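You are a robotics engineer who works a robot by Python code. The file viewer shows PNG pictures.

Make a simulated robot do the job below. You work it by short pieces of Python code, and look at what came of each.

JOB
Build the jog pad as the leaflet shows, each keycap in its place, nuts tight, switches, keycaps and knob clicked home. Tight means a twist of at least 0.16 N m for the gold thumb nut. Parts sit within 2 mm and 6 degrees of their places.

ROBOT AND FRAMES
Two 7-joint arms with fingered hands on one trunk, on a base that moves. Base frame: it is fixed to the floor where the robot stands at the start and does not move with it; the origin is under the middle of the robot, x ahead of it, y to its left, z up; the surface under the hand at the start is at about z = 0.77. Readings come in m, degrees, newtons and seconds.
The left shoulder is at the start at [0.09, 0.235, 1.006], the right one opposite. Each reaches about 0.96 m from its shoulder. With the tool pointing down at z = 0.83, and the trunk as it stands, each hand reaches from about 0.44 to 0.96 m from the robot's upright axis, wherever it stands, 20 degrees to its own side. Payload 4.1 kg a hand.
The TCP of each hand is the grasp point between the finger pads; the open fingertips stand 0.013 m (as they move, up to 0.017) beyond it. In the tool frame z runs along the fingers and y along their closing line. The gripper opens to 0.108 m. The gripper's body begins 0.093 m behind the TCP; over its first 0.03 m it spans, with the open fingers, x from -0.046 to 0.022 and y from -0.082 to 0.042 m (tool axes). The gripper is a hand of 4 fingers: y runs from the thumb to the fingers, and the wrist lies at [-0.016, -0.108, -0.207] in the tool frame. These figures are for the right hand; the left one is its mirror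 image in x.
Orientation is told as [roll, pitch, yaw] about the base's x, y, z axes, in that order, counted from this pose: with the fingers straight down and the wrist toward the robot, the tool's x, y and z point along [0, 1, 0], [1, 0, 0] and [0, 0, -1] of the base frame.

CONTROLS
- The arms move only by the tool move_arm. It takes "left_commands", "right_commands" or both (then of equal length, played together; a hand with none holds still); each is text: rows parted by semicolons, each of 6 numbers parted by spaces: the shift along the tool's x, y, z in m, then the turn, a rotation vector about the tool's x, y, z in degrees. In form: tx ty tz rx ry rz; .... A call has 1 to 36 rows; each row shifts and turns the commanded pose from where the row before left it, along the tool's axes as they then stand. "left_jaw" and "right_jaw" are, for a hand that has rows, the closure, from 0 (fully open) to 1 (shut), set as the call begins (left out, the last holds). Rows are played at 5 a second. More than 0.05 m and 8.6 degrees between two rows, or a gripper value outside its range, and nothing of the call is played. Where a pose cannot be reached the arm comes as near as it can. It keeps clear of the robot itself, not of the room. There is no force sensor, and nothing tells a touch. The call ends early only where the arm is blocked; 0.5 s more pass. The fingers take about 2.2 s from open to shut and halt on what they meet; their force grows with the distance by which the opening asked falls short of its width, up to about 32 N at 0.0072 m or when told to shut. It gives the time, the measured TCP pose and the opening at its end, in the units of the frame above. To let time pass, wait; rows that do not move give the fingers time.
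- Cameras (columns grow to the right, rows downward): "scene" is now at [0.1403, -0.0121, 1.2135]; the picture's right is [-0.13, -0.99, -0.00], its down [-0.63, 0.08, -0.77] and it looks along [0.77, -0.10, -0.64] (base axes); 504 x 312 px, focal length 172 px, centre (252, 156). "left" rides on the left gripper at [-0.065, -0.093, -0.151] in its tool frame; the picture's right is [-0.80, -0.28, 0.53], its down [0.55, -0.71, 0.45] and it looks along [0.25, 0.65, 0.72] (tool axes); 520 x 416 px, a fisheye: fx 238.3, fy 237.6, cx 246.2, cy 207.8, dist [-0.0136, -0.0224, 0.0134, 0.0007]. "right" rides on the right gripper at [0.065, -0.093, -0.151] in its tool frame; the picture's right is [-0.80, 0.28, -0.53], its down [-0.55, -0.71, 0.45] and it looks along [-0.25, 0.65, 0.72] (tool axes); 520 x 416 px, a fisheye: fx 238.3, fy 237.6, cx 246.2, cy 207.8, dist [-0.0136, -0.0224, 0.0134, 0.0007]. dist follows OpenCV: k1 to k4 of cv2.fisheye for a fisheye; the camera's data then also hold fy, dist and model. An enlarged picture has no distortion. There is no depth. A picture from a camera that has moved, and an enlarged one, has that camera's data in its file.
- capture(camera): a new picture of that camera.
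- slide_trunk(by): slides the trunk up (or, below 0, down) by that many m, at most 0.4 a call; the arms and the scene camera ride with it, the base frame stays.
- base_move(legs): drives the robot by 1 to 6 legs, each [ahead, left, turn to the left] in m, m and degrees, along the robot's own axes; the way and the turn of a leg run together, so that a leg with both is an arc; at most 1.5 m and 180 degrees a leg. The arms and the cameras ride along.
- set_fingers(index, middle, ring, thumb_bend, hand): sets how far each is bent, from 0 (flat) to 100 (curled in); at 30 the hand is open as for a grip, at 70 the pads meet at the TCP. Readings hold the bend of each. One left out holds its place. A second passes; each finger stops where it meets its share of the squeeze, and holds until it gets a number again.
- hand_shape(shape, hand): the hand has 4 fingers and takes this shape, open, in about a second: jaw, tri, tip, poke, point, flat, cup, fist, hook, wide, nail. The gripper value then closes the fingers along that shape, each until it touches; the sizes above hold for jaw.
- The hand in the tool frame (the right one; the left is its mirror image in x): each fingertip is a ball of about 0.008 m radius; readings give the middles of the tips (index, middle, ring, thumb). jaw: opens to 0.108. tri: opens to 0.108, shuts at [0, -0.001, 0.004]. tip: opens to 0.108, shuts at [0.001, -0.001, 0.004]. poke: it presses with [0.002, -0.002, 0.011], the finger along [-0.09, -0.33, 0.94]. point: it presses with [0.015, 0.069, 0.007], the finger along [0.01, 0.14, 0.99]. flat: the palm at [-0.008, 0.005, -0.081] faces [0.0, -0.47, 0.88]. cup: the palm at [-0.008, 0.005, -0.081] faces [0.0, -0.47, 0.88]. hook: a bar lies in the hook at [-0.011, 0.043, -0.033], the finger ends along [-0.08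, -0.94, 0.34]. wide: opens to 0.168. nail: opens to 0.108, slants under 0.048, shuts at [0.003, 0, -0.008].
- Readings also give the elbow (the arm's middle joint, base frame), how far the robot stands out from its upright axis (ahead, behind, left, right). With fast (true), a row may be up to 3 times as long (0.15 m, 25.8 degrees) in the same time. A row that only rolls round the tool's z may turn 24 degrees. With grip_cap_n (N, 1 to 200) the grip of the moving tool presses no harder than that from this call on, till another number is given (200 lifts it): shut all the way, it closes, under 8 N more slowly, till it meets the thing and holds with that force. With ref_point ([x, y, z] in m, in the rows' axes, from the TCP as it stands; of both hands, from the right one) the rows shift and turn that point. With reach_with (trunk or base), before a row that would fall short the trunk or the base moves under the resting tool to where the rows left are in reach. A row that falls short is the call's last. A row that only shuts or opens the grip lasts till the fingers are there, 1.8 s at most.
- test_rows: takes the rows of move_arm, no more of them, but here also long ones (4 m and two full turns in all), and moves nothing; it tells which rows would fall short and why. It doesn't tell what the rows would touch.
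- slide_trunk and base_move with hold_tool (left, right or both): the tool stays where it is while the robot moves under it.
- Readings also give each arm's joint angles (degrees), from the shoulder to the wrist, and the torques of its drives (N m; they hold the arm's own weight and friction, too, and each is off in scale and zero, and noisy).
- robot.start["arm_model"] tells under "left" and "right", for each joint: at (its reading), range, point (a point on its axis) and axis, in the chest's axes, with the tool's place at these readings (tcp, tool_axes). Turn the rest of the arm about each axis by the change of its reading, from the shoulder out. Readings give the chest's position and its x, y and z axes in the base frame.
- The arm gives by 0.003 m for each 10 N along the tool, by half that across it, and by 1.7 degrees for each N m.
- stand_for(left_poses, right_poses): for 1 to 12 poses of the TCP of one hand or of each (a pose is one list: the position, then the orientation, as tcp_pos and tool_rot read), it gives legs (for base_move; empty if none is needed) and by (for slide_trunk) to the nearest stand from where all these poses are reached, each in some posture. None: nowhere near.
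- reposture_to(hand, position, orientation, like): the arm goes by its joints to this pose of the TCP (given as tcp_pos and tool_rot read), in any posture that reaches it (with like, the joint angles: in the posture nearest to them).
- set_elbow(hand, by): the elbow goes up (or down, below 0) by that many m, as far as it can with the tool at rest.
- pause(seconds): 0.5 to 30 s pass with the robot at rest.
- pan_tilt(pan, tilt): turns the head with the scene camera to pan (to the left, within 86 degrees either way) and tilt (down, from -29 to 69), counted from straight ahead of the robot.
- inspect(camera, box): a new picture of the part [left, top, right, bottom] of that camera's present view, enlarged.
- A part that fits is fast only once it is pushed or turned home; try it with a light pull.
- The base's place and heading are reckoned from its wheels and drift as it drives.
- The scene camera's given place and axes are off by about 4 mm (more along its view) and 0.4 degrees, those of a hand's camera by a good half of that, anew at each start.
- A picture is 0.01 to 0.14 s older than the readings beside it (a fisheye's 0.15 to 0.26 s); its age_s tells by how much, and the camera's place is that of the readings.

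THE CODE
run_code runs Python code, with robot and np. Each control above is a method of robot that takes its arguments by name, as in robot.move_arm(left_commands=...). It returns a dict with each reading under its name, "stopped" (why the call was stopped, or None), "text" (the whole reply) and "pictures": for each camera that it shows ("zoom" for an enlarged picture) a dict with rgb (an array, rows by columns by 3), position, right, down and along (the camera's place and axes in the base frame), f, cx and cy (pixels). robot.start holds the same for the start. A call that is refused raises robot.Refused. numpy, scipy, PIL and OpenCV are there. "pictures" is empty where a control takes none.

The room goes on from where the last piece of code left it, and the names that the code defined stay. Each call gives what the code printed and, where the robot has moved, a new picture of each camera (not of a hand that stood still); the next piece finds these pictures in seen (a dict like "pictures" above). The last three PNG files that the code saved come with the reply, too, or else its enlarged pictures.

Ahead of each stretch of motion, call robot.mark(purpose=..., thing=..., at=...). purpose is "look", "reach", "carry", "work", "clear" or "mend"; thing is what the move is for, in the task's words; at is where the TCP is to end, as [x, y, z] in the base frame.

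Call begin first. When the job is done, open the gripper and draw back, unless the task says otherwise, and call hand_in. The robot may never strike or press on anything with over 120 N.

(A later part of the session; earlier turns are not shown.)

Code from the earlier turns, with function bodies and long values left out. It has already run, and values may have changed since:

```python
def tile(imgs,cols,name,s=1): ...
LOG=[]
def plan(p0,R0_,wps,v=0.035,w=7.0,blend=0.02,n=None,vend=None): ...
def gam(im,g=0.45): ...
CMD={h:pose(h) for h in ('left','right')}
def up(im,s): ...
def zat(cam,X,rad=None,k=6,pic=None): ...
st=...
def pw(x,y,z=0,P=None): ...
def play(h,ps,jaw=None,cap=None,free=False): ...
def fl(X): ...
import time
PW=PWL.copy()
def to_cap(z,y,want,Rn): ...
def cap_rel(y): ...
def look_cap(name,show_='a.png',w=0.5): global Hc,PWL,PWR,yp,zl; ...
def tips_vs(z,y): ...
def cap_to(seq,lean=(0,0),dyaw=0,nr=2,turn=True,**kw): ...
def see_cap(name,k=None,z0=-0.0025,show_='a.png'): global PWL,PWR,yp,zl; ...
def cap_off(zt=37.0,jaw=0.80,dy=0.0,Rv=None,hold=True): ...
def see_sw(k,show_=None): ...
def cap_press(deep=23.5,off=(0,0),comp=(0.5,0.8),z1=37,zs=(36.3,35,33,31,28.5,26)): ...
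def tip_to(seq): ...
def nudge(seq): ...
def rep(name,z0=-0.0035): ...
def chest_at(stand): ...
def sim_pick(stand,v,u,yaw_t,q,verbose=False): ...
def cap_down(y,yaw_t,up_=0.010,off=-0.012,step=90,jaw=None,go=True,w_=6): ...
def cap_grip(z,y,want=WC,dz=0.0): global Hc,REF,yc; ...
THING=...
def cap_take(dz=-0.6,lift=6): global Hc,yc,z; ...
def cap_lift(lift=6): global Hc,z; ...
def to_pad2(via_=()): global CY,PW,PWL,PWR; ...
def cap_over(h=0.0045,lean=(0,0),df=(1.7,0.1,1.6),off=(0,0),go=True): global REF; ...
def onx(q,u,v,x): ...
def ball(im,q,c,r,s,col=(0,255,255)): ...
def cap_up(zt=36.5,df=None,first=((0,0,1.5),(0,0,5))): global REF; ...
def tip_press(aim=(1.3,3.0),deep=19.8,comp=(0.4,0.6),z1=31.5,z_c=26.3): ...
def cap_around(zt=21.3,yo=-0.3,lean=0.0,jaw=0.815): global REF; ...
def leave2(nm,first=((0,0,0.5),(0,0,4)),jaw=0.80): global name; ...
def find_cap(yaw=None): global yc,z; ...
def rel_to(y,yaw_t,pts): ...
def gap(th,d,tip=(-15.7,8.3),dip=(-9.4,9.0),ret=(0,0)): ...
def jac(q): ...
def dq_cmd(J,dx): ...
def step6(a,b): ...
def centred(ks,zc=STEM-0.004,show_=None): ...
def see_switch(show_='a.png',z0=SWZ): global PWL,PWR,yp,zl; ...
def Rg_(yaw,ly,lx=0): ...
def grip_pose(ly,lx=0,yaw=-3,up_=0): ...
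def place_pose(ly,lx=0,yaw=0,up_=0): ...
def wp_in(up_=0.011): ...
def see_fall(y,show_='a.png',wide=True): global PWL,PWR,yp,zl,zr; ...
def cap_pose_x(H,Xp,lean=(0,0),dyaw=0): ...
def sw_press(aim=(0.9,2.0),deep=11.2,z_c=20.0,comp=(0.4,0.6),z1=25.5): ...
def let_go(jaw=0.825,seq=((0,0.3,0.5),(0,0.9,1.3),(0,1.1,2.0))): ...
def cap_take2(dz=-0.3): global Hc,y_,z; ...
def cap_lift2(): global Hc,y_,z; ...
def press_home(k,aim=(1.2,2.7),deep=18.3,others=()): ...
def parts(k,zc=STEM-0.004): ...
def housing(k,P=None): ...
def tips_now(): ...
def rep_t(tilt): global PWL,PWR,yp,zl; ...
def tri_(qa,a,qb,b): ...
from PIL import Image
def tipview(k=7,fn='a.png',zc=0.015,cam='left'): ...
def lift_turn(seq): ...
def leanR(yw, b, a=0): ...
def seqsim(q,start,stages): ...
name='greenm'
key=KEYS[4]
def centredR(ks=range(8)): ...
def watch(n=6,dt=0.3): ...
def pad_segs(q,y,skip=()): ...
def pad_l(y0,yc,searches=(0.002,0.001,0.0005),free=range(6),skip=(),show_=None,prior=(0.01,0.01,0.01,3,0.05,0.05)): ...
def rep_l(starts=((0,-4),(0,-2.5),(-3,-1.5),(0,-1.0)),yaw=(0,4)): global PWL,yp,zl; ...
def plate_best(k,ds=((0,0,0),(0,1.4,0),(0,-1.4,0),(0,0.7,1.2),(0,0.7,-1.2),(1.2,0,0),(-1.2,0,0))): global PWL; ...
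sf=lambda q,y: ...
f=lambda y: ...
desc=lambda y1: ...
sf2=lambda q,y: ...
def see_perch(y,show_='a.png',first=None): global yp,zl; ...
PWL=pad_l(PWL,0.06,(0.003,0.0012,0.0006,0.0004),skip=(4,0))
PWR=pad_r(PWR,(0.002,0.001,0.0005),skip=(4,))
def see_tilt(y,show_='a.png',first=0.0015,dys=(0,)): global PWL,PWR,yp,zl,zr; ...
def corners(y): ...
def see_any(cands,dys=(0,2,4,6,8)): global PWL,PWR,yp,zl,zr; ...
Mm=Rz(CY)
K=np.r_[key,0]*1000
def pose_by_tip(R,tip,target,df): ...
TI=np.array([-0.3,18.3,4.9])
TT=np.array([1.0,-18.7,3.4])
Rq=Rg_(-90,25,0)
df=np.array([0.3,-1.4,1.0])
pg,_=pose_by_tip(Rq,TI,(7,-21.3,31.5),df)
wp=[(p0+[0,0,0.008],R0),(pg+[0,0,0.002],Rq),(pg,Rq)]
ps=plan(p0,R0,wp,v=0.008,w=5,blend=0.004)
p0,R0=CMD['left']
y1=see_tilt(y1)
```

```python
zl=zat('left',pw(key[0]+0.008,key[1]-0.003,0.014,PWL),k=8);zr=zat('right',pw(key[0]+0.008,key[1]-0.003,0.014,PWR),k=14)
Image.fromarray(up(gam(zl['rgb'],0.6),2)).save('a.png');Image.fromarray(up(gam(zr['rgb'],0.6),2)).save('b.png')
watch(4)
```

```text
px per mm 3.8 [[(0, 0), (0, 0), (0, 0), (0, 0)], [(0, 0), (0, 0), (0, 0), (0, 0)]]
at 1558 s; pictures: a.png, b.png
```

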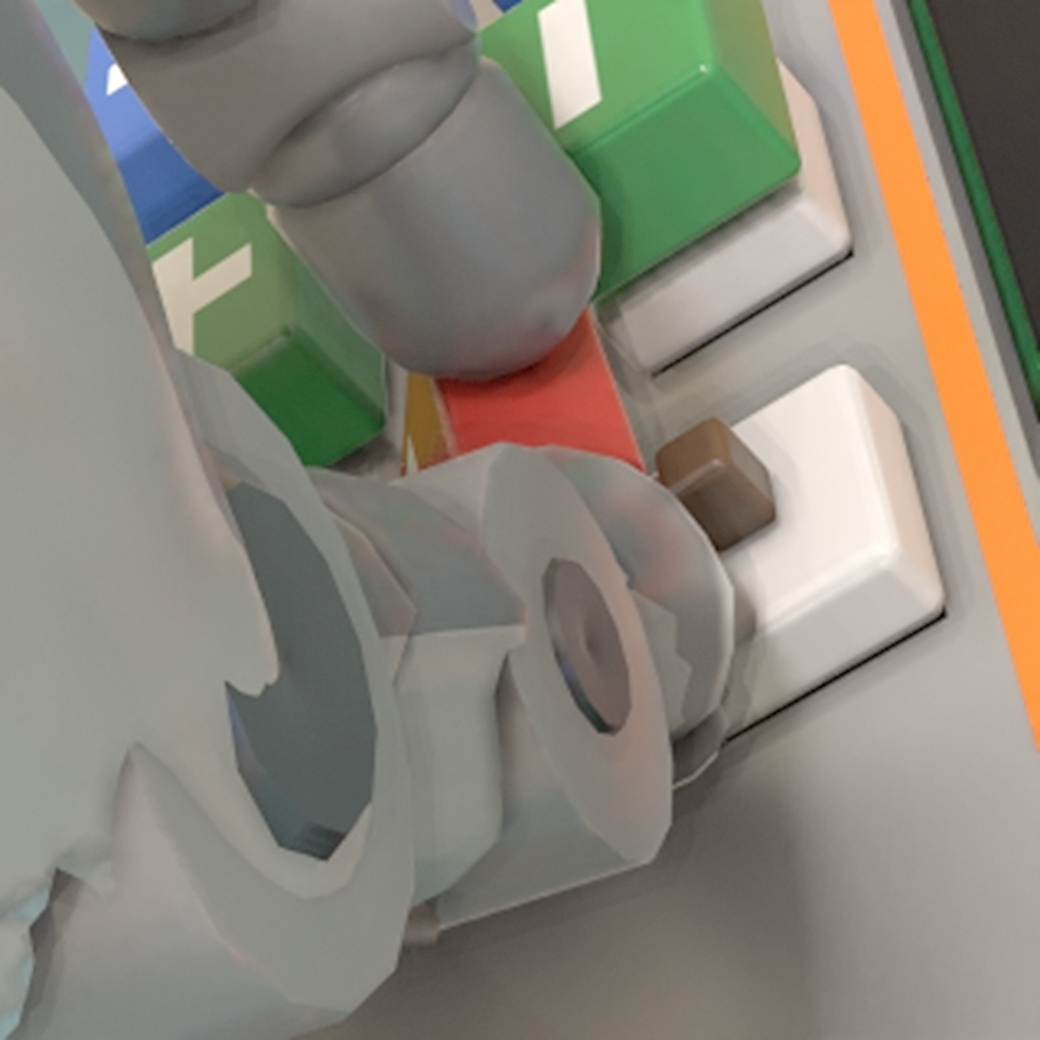

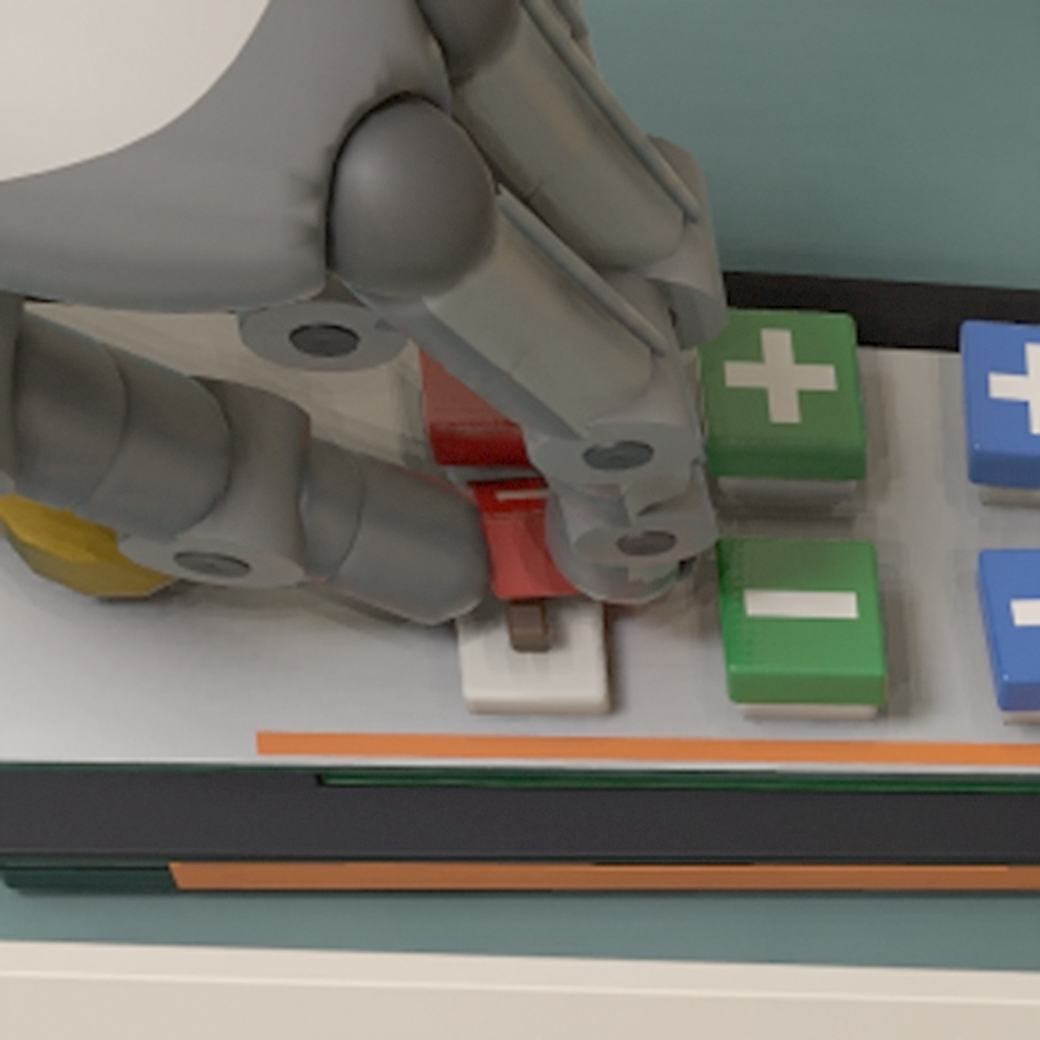

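```python
for i in range(2):
    y1=see_tilt(y1,show_='b.png')
ims=[tipview(8,zc=0.015),tipview(14,zc=0.015,cam='right')];tile(ims,2,'a.png',0.9);corners(y1)
```

```text
cap [ 8.07 -5.37 -4.81] yaw 3.0 [48.8  5.9] (84, 59, 0.063) centre [11.8 -4.9 10.1] ridge [ 9.6 -4.7 18.8]
  tool in plate [-7.79 57.04 23.49] cmd [-7.7  58.7  20.76] diff [-0.09 -1.66  2.73] PWL [-1.55  1.69 -0.23] [10.24  0.09 -0.04]
  tips [[5.2, -12.2, 23.2], [6.9, 9.8, 15.8]] in cap [[-14.5, -7.2, 7.7], [-7.0, 14.8, 6.5]] F [ 0.8 -0.6  3.7]
  cap [ 7.9  -5.41 -4.42] yaw 8.0 [49.   4.7] (84, 61, 0.082) centre [11.7 -5.  10.5] ridge [ 9.5 -5.4 19.2]
  tool in plate [-7.8  57.05 23.5 ] cmd [-7.7  58.7  20.76] diff [-0.1  -1.65  2.73] PWL [-1.54  1.68 -0.23] [10.23  0.08 -0.04]
  tips [[5.2, -12.2, 23.2], [6.9, 9.8, 15.8]] in cap [[-14.4, -6.2, 7.8], [-5.7, 15.3, 6.0]] F [ 0.8 -0.6  3.7]
bot x-1 [[4.4, -14.0, 13.8], [2.5, 1.9, 14.1]]
bot x+1 [[14.7, -12.5, 1.7], [12.8, 3.3, 1.9]]
top x-1 [[10.5, -13.3, 19.1], [8.6, 2.5, 19.3]]
top x+1 [[20.8, -11.9, 6.9], [18.9, 4.0, 7.2]]
at 1558 s; pictures: b.png, a.png
```

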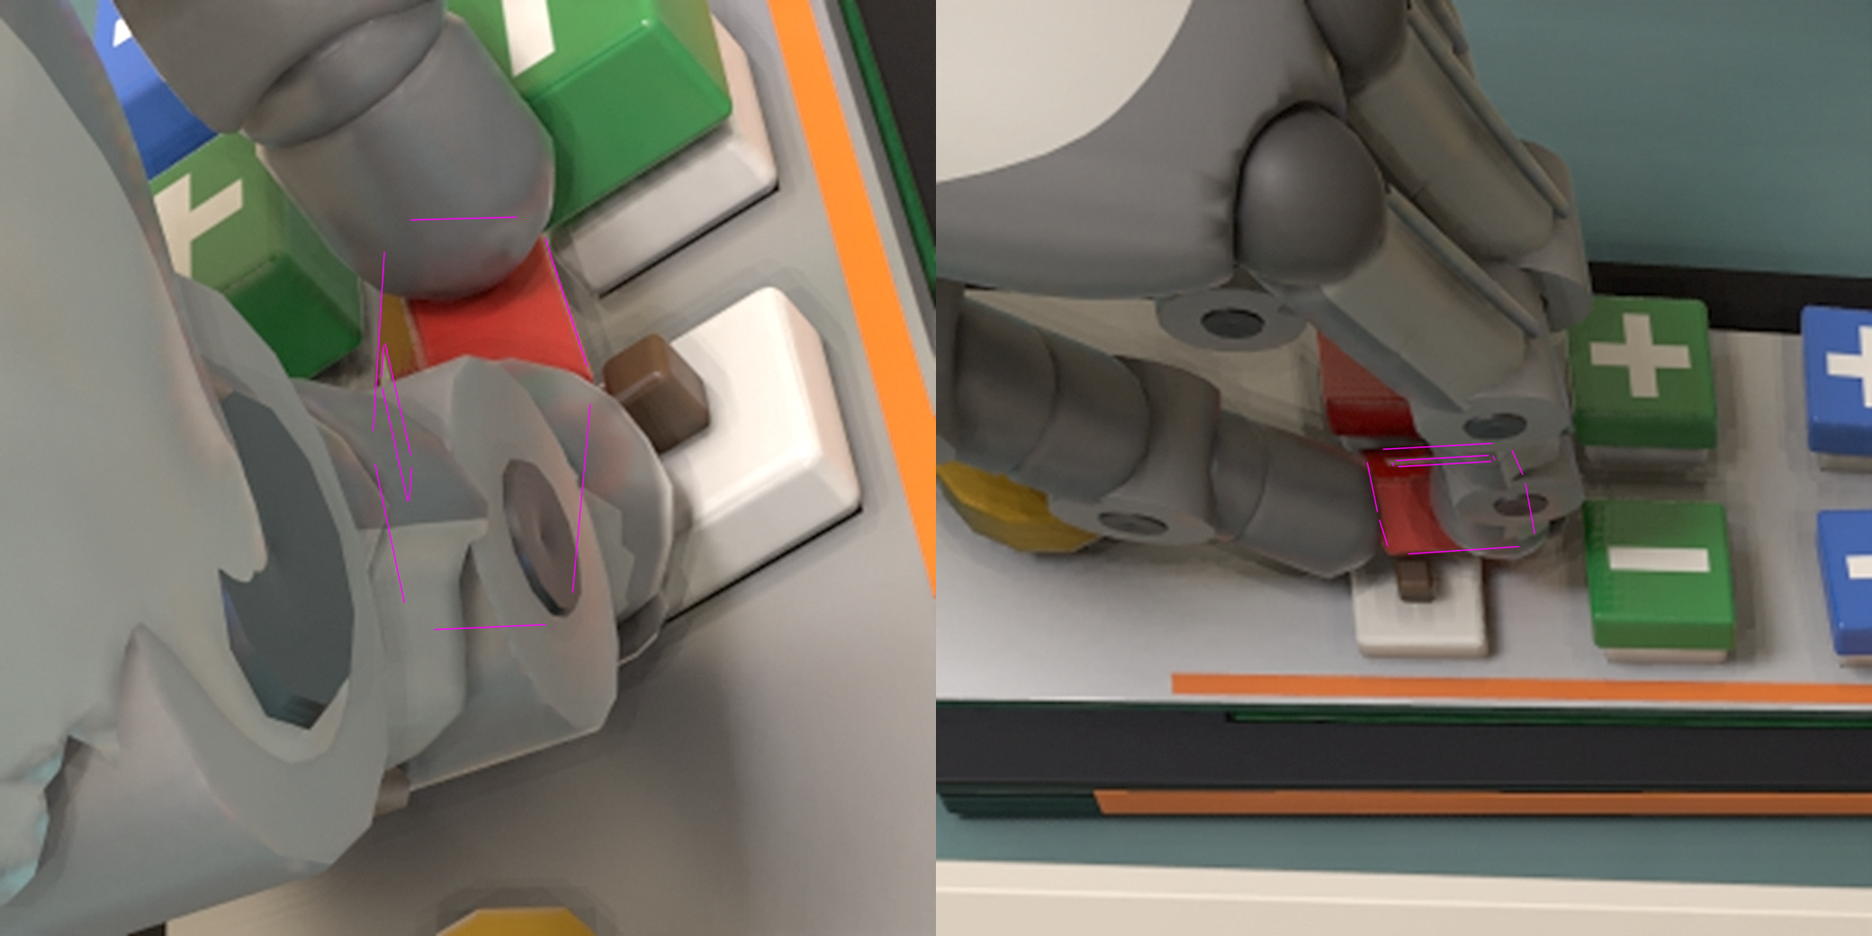

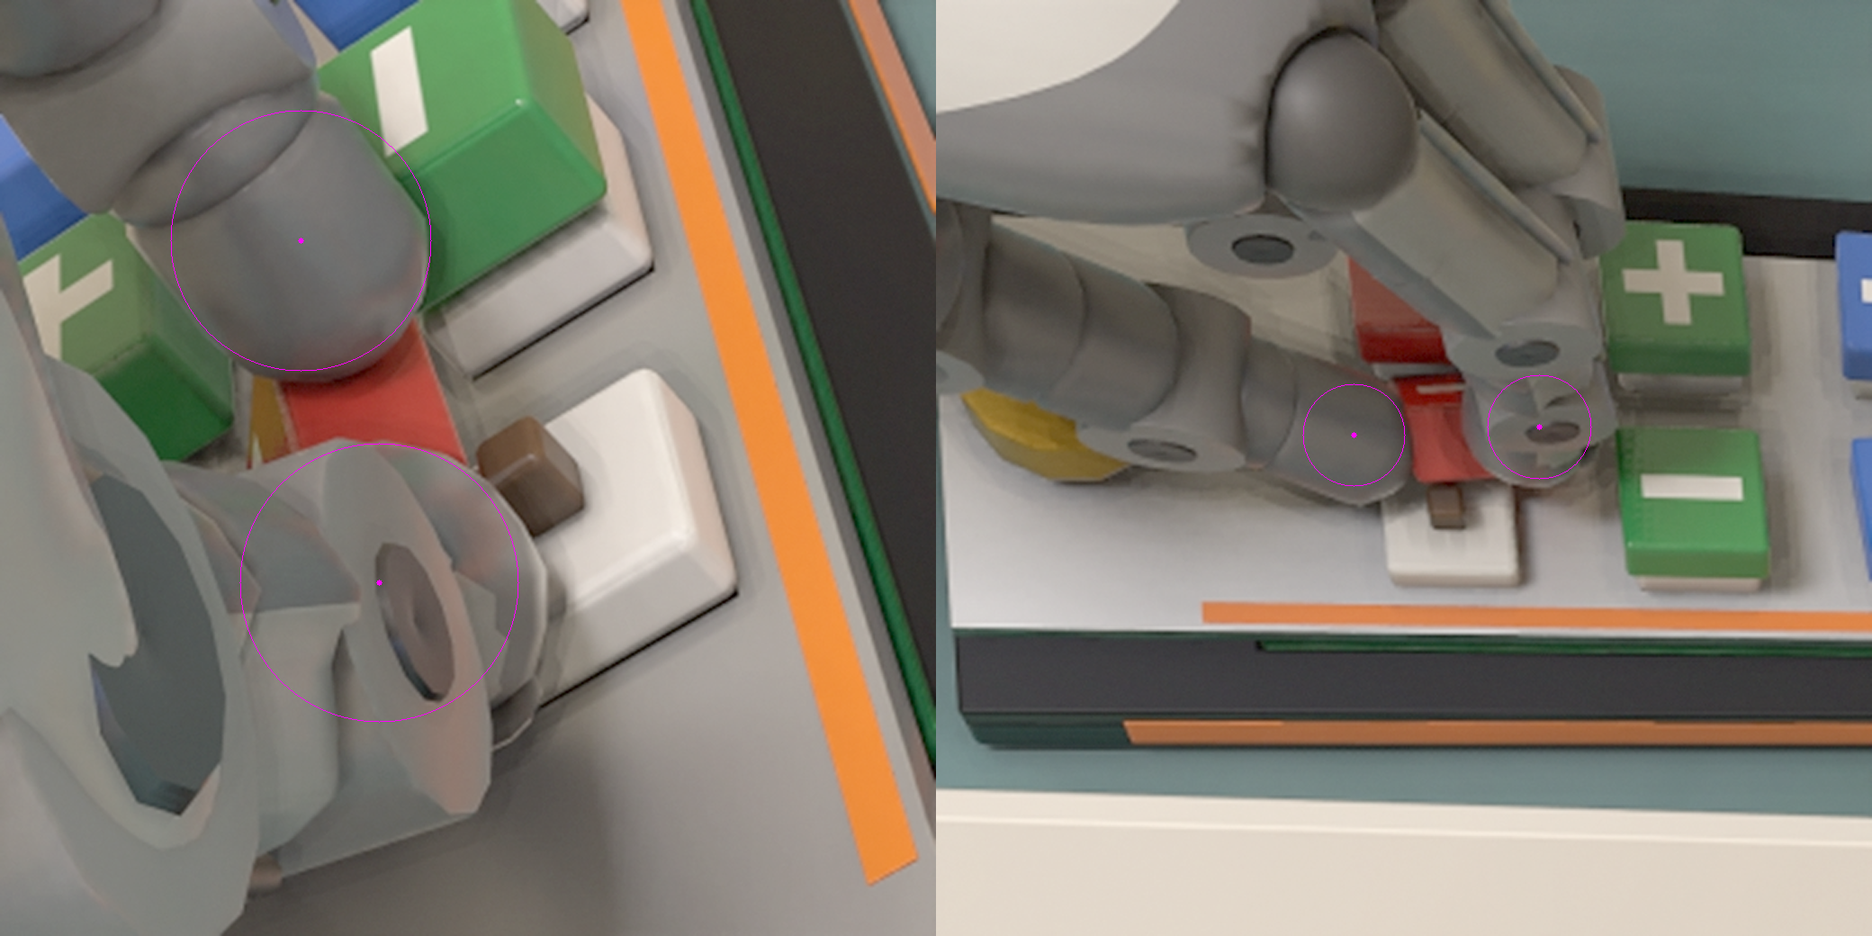

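```python
p0,R0=CMD['left'];play('left',[(p0+Mm@np.array(d)/1000,R0) for d in ((-0.8,3,2),(-0.8,5,4),(1,4,5),(3,2,5.5))],jaw=0.795,cap=5);time.sleep(0.4);y1=see_tilt(y1,dys=(-1.5,0,1.5));corners(y1);print(st['left_fingertips'])
```

```text
t 1559.4 stopped None base [0.2738, -0.2487, -45.2] chest [0.2807, -0.2493, 1.1954]
left [0.9417, -0.4922, 0.815] vu [ 0.3925 -0.5458  0.815 ] [0.0, -24.0, -79.5] w 0.0239 q [18.6, 61.0, -40.5, 107.9, 42.5, -20.3, 17.2]
  rows 4 err mm [ 0.1 -0.3  0.7] deg [0.21 0.04 0.34] [61.0, 93.0, 95.0, 62.0]
  cap [ 8.15 -4.13 -4.61] yaw 6.1 [49.6  4.8] (146, 123, 0.031) centre [12.  -3.7 10.3] ridge [ 9.9 -3.9 19. ]
  tool in plate [-4.24 59.32 27.7 ] cmd [-4.7  60.7  26.26] diff [ 0.46 -1.38  1.44] PWL [-0.69  0.42 -1.4 ] [10.28  0.04 -0.05]
  tips [[10.3, -18.9, 31.6], [11.4, 16.7, 16.8]] in cap [[-18.4, -15.0, 16.1], [-3.9, 20.3, 10.5]] F [ 0.3 -0.1 -0.6]
bot x-1 [[4.6, -12.5, 13.8], [2.9, 3.4, 13.8]]
bot x+1 [[14.8, -11.5, 1.6], [13.1, 4.4, 1.5]]
top x-1 [[10.8, -11.9, 19.0], [9.0, 4.0, 19.0]]
top x+1 [[21.0, -10.8, 6.8], [19.3, 5.1, 6.7]]
[[-0.0005, 0.0183, 0.0038], [0.0082, -0.0041, -0.052], [0.0261, -0.0075, -0.0598], [0.0007, -0.0203, 0.0029]]
at 1559 s; pictures: scene, left, a.png
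```

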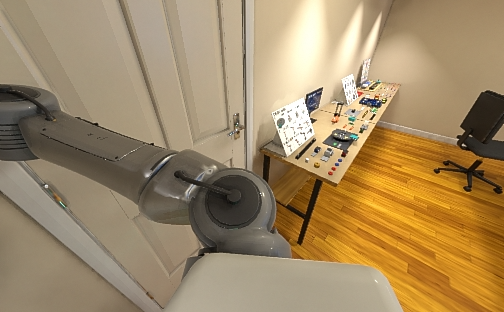

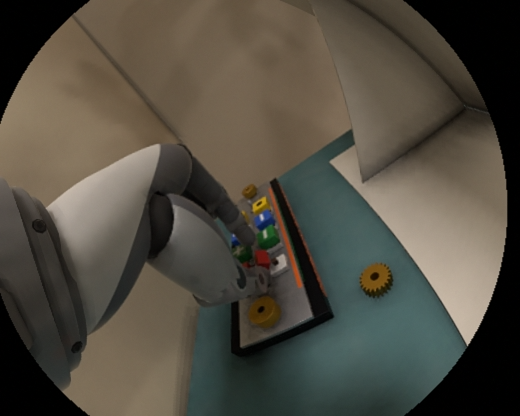

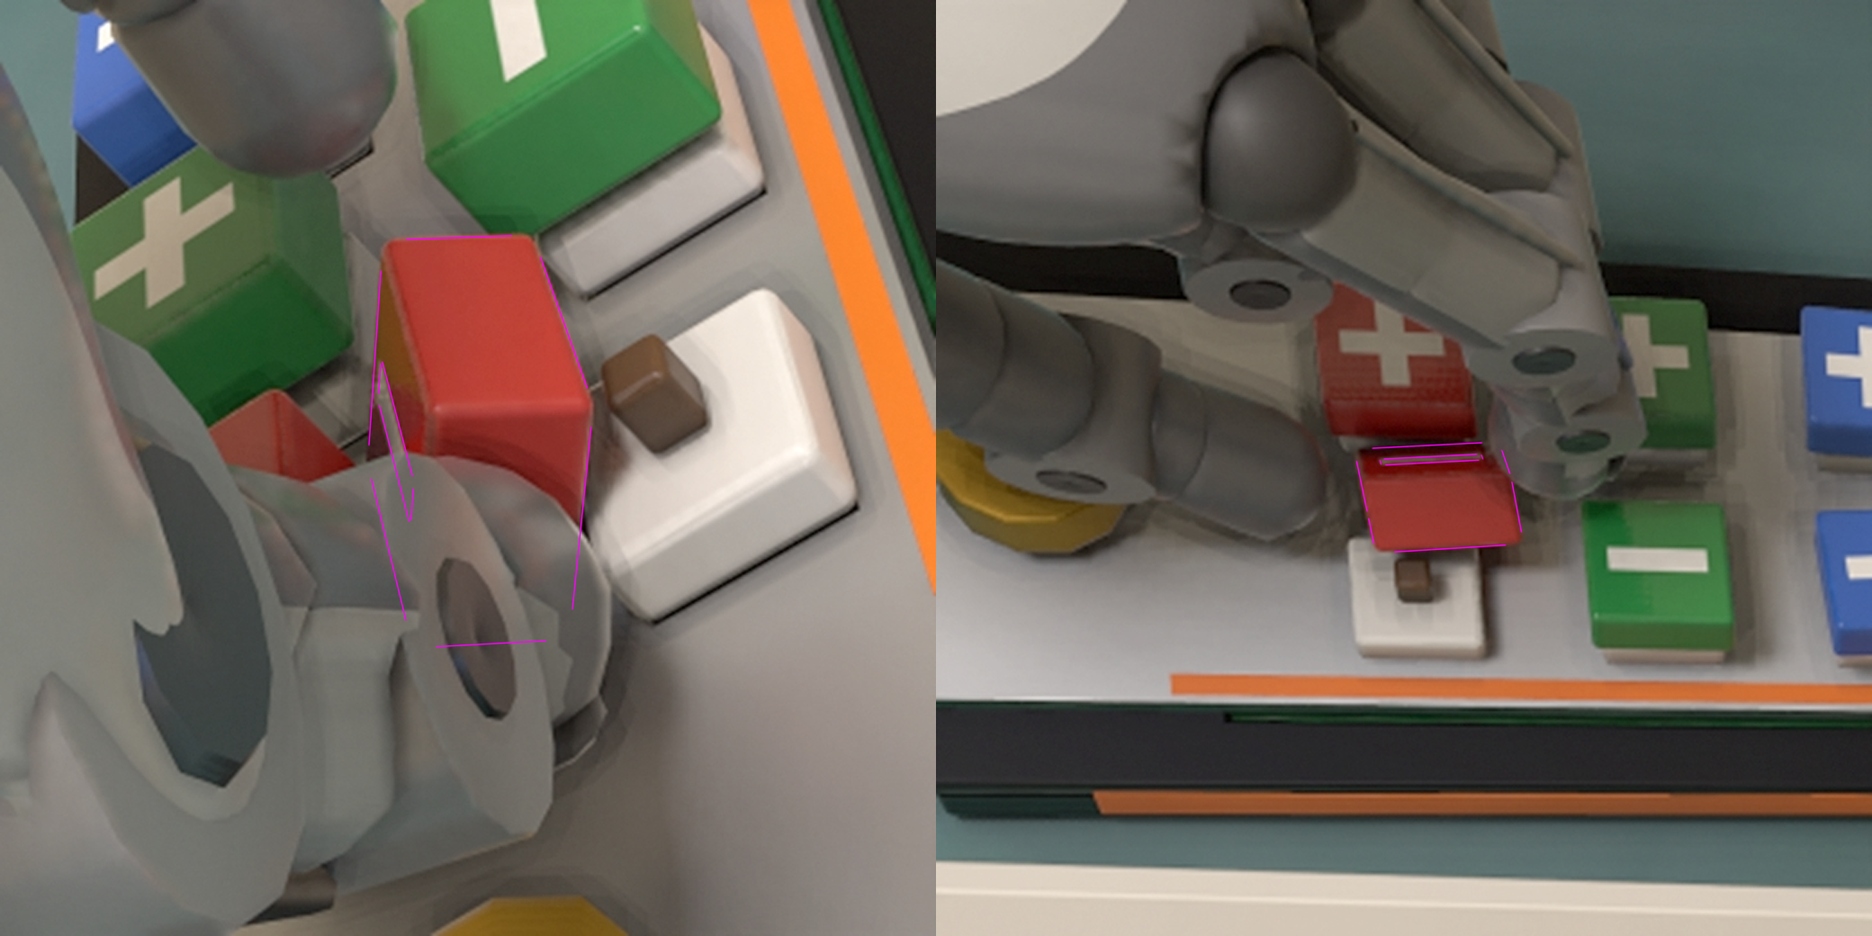

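```python
TI=np.array([-0.5,17.5,4.0]);TT=np.array([0.7,-18.7,2.9]);df=np.array([0.45,-1.4,1.4])
ps=[pose_by_tip(Rg_(-90,l,0),TI,t,df) for l,t in ((22,(11.5,-19,30)),(17.5,(13,-19.8,27.5)),(13.5,(13.6,-20.2,25)),(12,(13.6,-20.2,23.9)),(12,(13.6,-20.2,23.6)))]
for p,R in ps:
    tp=Mm.T@(p-PW[:3])*1000+df-K;Rp=Mm.T@R;print(np.round(tp+Rp@TI,1),np.round(tp+Rp@TT,1))
play('left',ps);time.sleep(0.4);y1=see_tilt(y1);corners(y1);print(st['left_fingertips'])
```

```text
[ 11.5 -19.   30. ] [12.7 15.1 17.8]
[ 13.  -19.8  27.5] [14.2 15.1 17.8]
[ 13.6 -20.2  25. ] [14.8 15.3 17.7]
[ 13.6 -20.2  23.9] [14.8 15.4 17.5]
[ 13.6 -20.2  23.6] [14.8 15.4 17.2]
t 1560.5 stopped None base [0.2738, -0.2487, -45.2] chest [0.2807, -0.2496, 1.1954]
left [0.946, -0.4934, 0.8094] vu [ 0.3966 -0.5475  0.8094] [-0.1, -12.0, -79.4] w 0.024 q [28.0, 63.3, -47.2, 107.8, 49.7, -32.6, 17.9]
  rows 5 err mm [ 0.9 -0.5 -1.1] deg [-0.1   0.08  0.42] [61.0, 93.0, 95.0, 61.0]
  cap [ 8.12 -4.15 -4.67] yaw 5.8 [49.8  4.9] (167, 150, 0.042) centre [11.9 -3.7 10.2] ridge [ 9.9 -3.9 18.9]
  tool in plate [-1.18 57.25 24.2 ] cmd [-1.35 59.15 22.5 ] diff [ 0.17 -1.9   1.7 ] PWL [-0.18  0.38 -2.89] [10.27  0.3   0.79]
  tips [[13.4, -21.4, 24.5], [14.4, 16.4, 16.9]] in cap [[-11.2, -17.8, 13.7], [-2.3, 19.7, 12.9]] F [1.2 1.5 1.8]
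bot x-1 [[4.6, -12.5, 13.8], [2.9, 3.4, 13.7]]
bot x+1 [[14.8, -11.5, 1.5], [13.0, 4.4, 1.4]]
top x-1 [[10.8, -11.9, 19.0], [9.0, 4.1, 18.9]]
top x+1 [[20.9, -10.8, 6.7], [19.2, 5.1, 6.6]]
[[-0.0005, 0.0183, 0.0038], [0.0088, -0.0046, -0.0506], [0.0261, -0.0075, -0.0598], [0.0007, -0.0203, 0.0029]]
at 1561 s; pictures: scene, left, a.png
```

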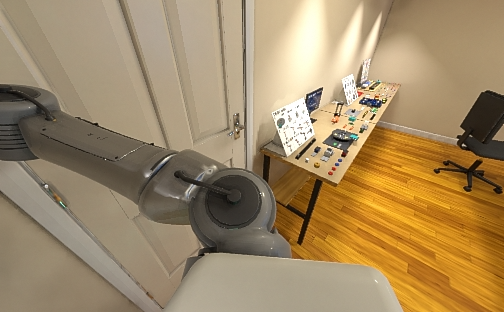

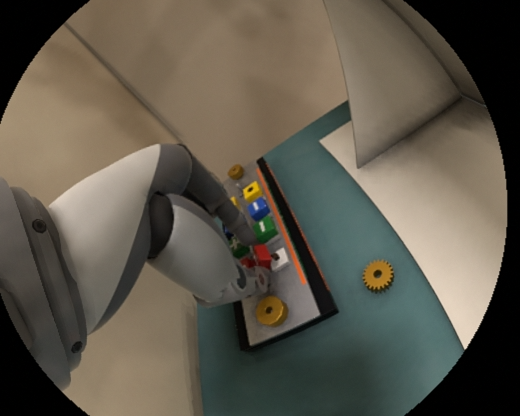

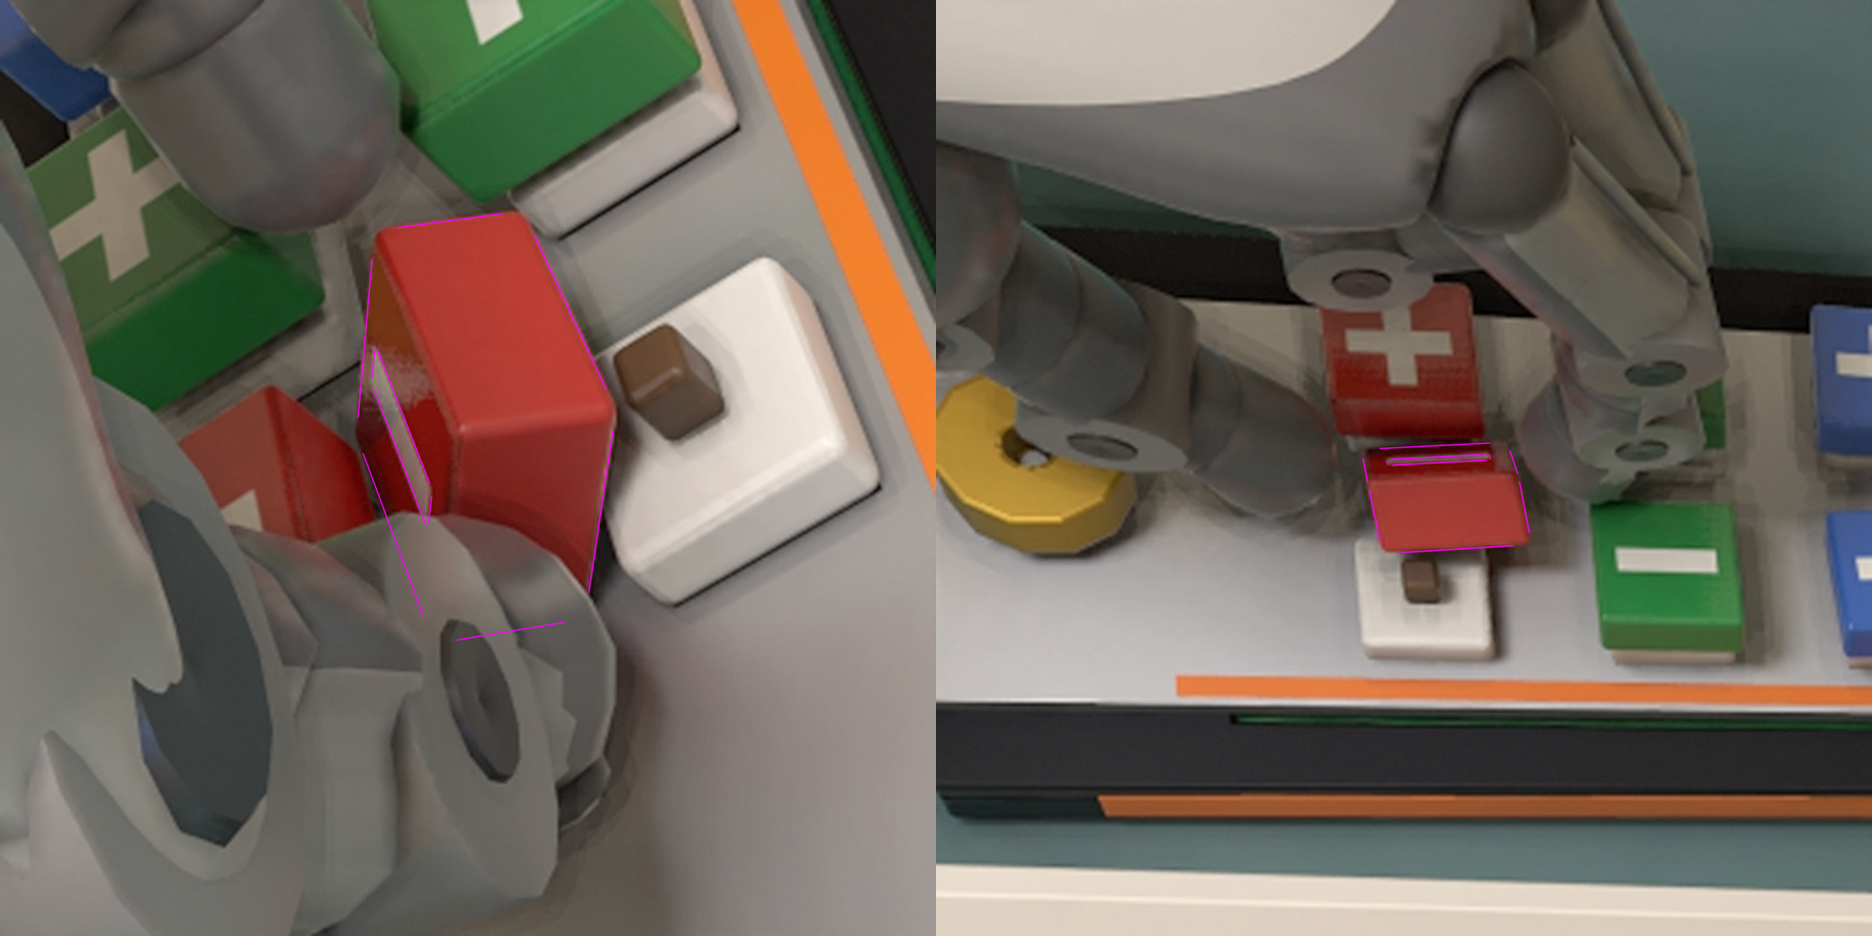

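```python
TI=np.array([-0.7,16.7,3.8]);TT=np.array([0.6,-18.6,2.9]);df=np.array([0.2,-1.7,1.3])
ps=[pose_by_tip(Rg_(-90,l,0),TI,t,df) for l,t in ((11.5,(13.4,-19.6,23.3)),(11,(13.1,-18,22.4)),(10.5,(12.8,-16.5,22.1)),(10,(12.5,-15,22.1)),(9.5,(12.3,-13.7,22.1)),(9,(12.2,-12.8,22.1)))]
play('left',ps,jaw=0.825,cap=5);time.sleep(0.4);y1=see_tilt(y1,dys=(0,2,4,6));corners(y1);print(st['left_fingertips'])
```

```text
t 1562.1 stopped None base [0.2738, -0.2487, -45.2] chest [0.2804, -0.2492, 1.1955]
left [0.9429, -0.4883, 0.8113] vu [ 0.3942 -0.5421  0.8113] [0.1, -9.2, -79.8] w 0.0176 q [29.5, 64.2, -48.3, 108.4, 51.2, -35.4, 17.8]
  rows 6 err mm [-0.1 -2.   1.3] deg [-0.22 -0.14  0.06] [62.0, 93.0, 95.0, 63.0]
  cap [ 7.36 -2.74 -5.03] yaw -6.4 [42.9 -0.5] (151, 131, 0.026) centre [10.8 -2.8 10.3] ridge [ 7.6 -2.2 18.7]
  tool in plate [-2.19 63.38 24.16] cmd [-2.3  65.99 21.95] diff [ 0.11 -2.61  2.21] PWL [ 0.19  2.05 -1.31] [10.27  0.03 -0.05]
  tips [[12.1, -14.2, 22.2], [12.3, 18.7, 18.6]] in cap [[-6.1, -11.9, 14.7], [-6.2, 21.1, 11.9]] F [-0.3 -0.8  3.1]
bot x-1 [[1.6, -10.1, 13.2], [2.7, 5.9, 12.4]]
bot x+1 [[13.3, -11.4, 2.3], [14.3, 4.6, 1.5]]
top x-1 [[7.1, -10.1, 19.1], [8.2, 5.8, 18.3]]
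top x+1 [[18.8, -11.4, 8.2], [19.8, 4.5, 7.4]]
[[-0.0007, 0.0171, 0.0047], [0.0103, -0.0039, -0.0512], [0.0261, -0.0075, -0.0598], [-0.0005, -0.016, 0.0031]]
at 1562 s; pictures: scene, left, a.png
```

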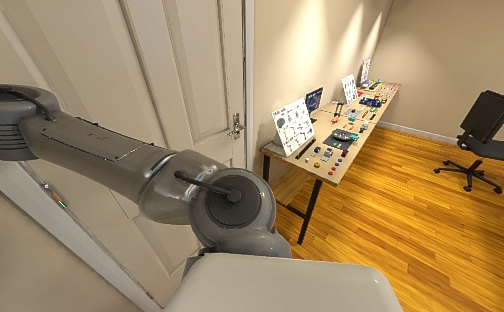

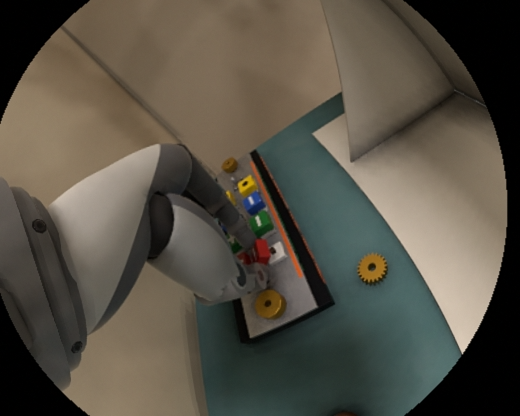

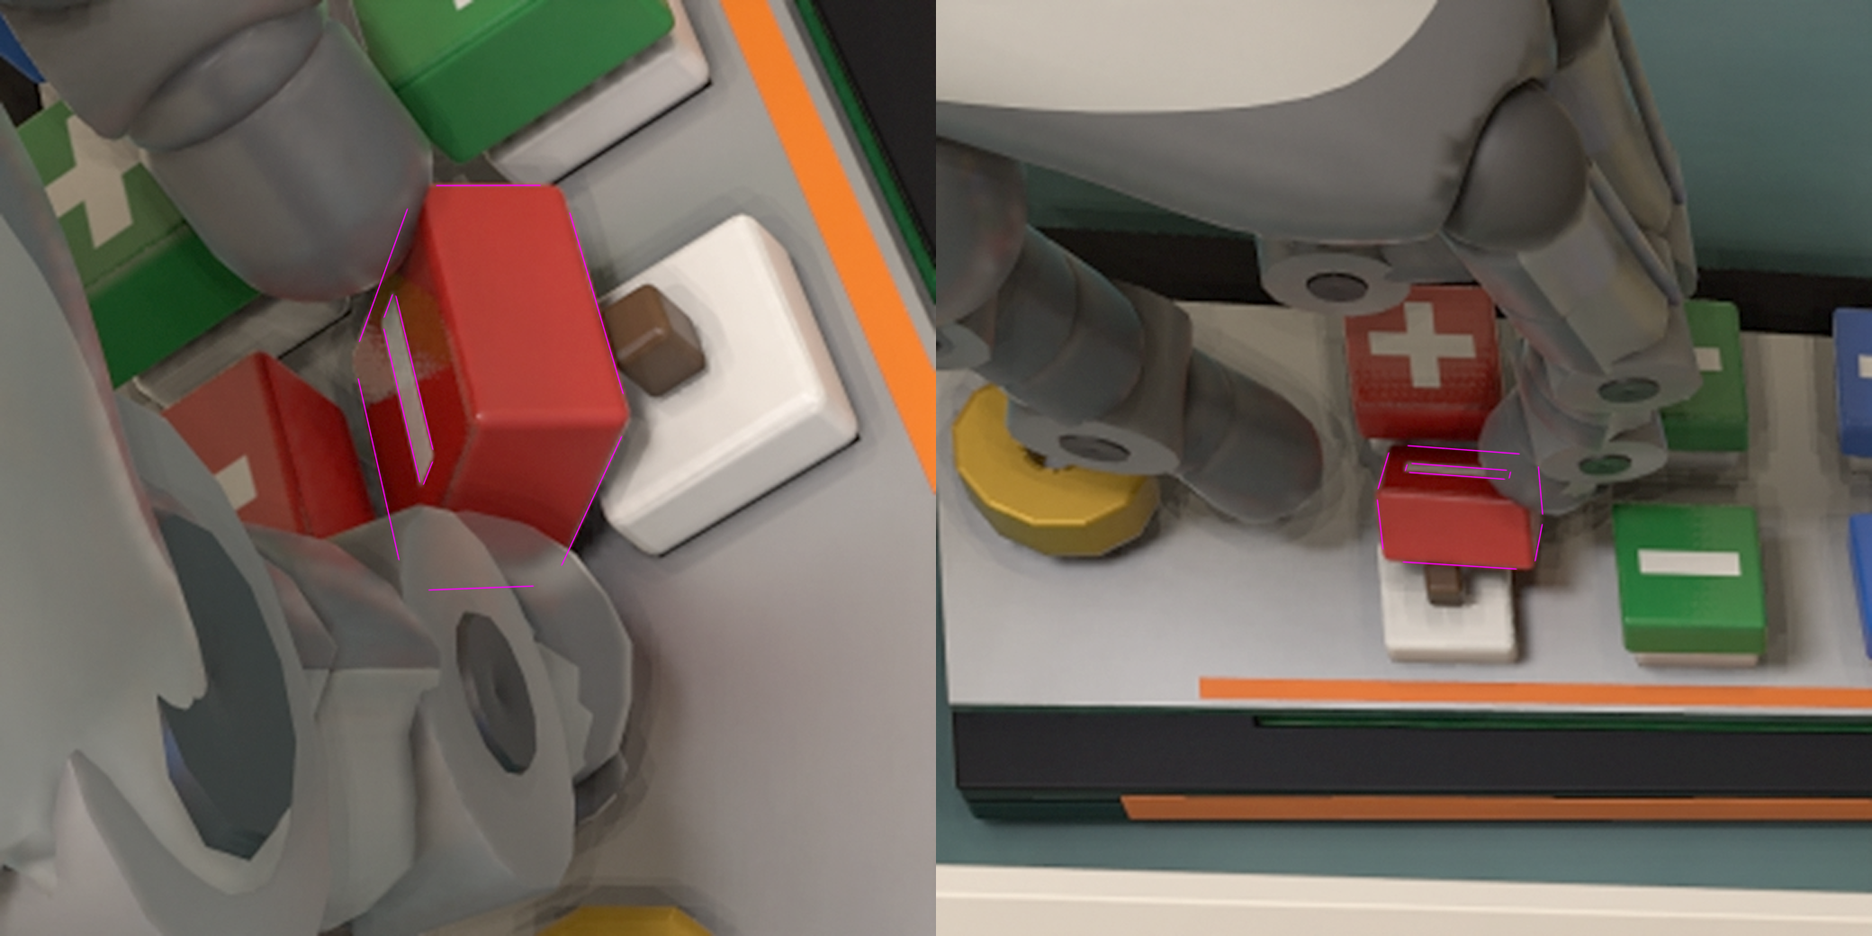

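```python
TI=np.array([-0.5,18.3,4.2]);TT=np.array([0.7,-19.5,2.9]);df=np.array([0.2,-1.7,1.3])
ps=[pose_by_tip(Rg_(-90,l,0),TI,t,df) for l,t in ((8.5,(12.3,-16,23.6)),(7.5,(11,-18.3,25)),(6.5,(8.8,-19,25.4)),(6,(7.7,-19,25.2)))]
play('left',ps,jaw=0.795,cap=5);time.sleep(0.4);y1=see_tilt(y1);corners(y1);print(st['left_fingertips'])
```

```text
t 1563.3 stopped None base [0.2738, -0.2487, -45.2] chest [0.2807, -0.2494, 1.1954]
left [0.9379, -0.4927, 0.8139] vu [ 0.3887 -0.5458  0.8139] [0.1, -6.1, -79.6] w 0.0223 q [32.0, 63.7, -49.5, 108.7, 52.2, -39.6, 18.7]
  rows 4 err mm [-1.3 -1.  -0.3] deg [-0.09 -0.12  0.25] [62.0, 93.0, 95.0, 61.0]
  cap [ 7.72 -3.27 -5.36] yaw -1.8 [44.4 -0.8] (157, 132, 0.06) centre [11.2 -3.3  9.9] ridge [ 8.3 -3.2 18.4]
  tool in plate [-6.4  59.88 27.47] cmd [-7.   61.34 26.17] diff [ 0.6  -1.46  1.3 ] PWL [-1.33  0.3  -2.2 ] [10.3   0.16  0.02]
  tips [[8.7, -18.4, 25.5], [9.9, 17.8, 22.8]] in cap [[-12.4, -15.2, 14.6], [-10.4, 21.0, 13.0]] F [1.4 1.9 1.4]
bot x-1 [[2.4, -11.1, 12.6], [2.8, 4.9, 12.5]]
bot x+1 [[13.9, -11.5, 1.4], [14.3, 4.5, 1.3]]
top x-1 [[8.1, -11.2, 18.4], [8.5, 4.8, 18.3]]
top x+1 [[19.5, -11.6, 7.2], [19.9, 4.4, 7.1]]
[[0.0, 0.018, 0.0039], [0.0103, -0.0039, -0.0512], [0.0261, -0.0075, -0.0598], [0.0013, -0.0183, 0.0028]]
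at 1563 s; pictures: scene, left, a.png
```

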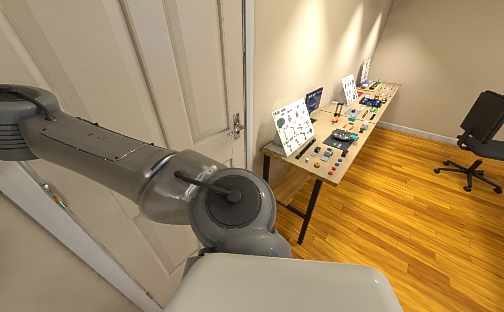

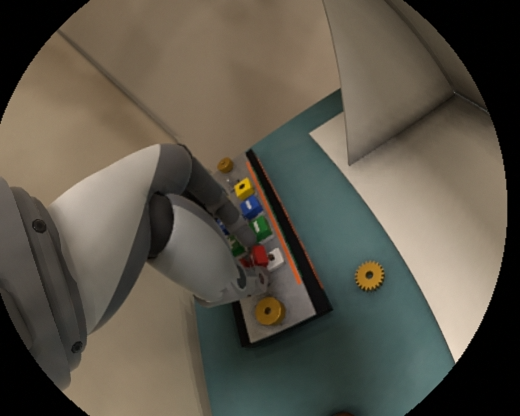

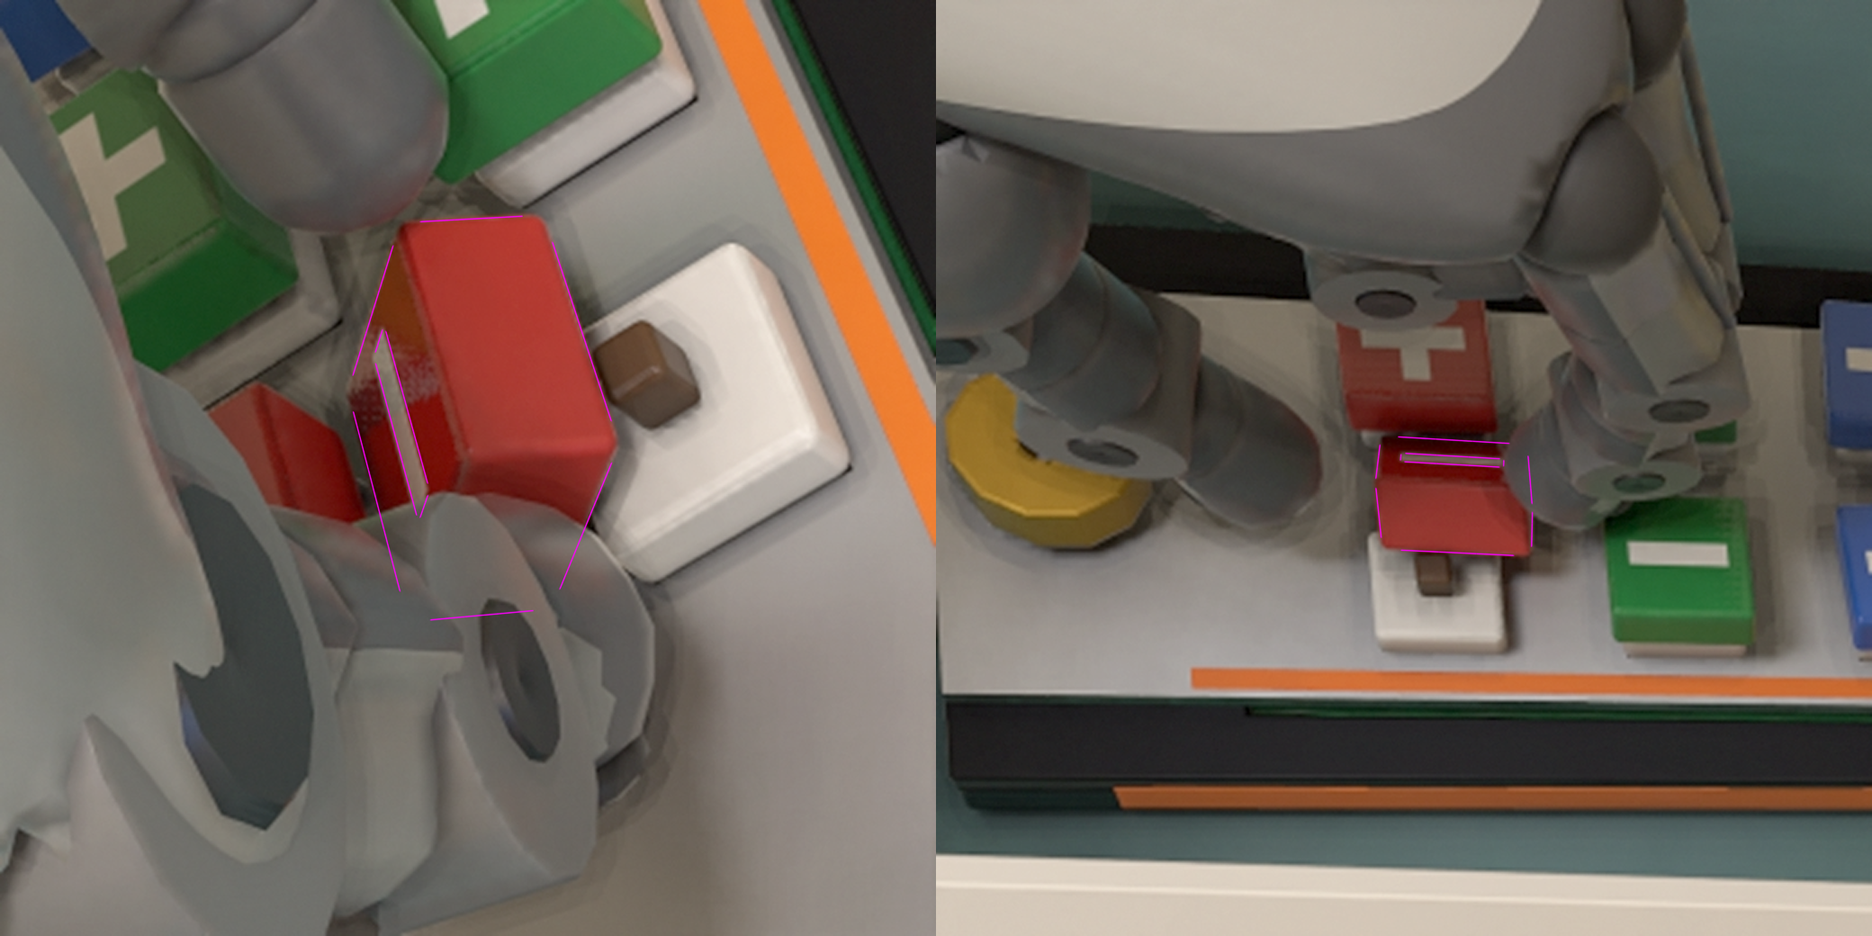

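```python
tip_to([(8.8,-18.1,23.9),(8.8,-17.2,22.6),(8.8,-15.8,22.0),(8.8,-14.2,21.9),(8.8,-12.5,22.0),(8.8,-11,22.1),(8.8,-10.3,22.1)]);time.sleep(0.4);y1=see_tilt(y1,dys=(0,2,4,6,8));corners(y1)
```

```text
t 1565.2 stopped None base [0.2738, -0.2487, -45.2] chest [0.2804, -0.2497, 1.1954]
left [0.9373, -0.4861, 0.8129] vu [ 0.3889 -0.5391  0.8129] [0.1, -6.3, -79.7] w 0.0251 q [31.0, 64.4, -49.2, 109.3, 51.9, -38.8, 18.7]
  rows 7 err mm [-0.6 -2.4  2.1] deg [-0.29 -0.15  0.15] [59.0, 93.0, 95.0, 61.0]
  cap [ 7.21 -2.78 -4.33] yaw -1.7 [43.7 -0.5] (123, 74, 0.085) centre [10.7 -2.8 11. ] ridge [ 7.6 -2.7 19.4]
  tool in plate [-4.21 67.36 28.76] cmd [-6.9  69.44 22.77] diff [ 2.69 -2.08  5.99] PWL [-2.88 -0.38 -3.97] [10.21  0.75 -0.56]
  tips [[11.4, -14.3, 25.7], [12.1, 25.3, 24.2]] in cap [[-9.4, -11.6, 16.3], [-8.7, 28.0, 15.3]] F [ 2.  -2.1  2.9]
bot x-1 [[1.9, -10.6, 13.6], [2.2, 5.4, 13.5]]
bot x+1 [[13.4, -11.0, 2.6], [13.8, 5.0, 2.4]]
top x-1 [[7.5, -10.7, 19.5], [7.8, 5.3, 19.3]]
top x+1 [[19.0, -11.0, 8.4], [19.4, 5.0, 8.3]]
at 1565 s; pictures: scene, left, a.png
```

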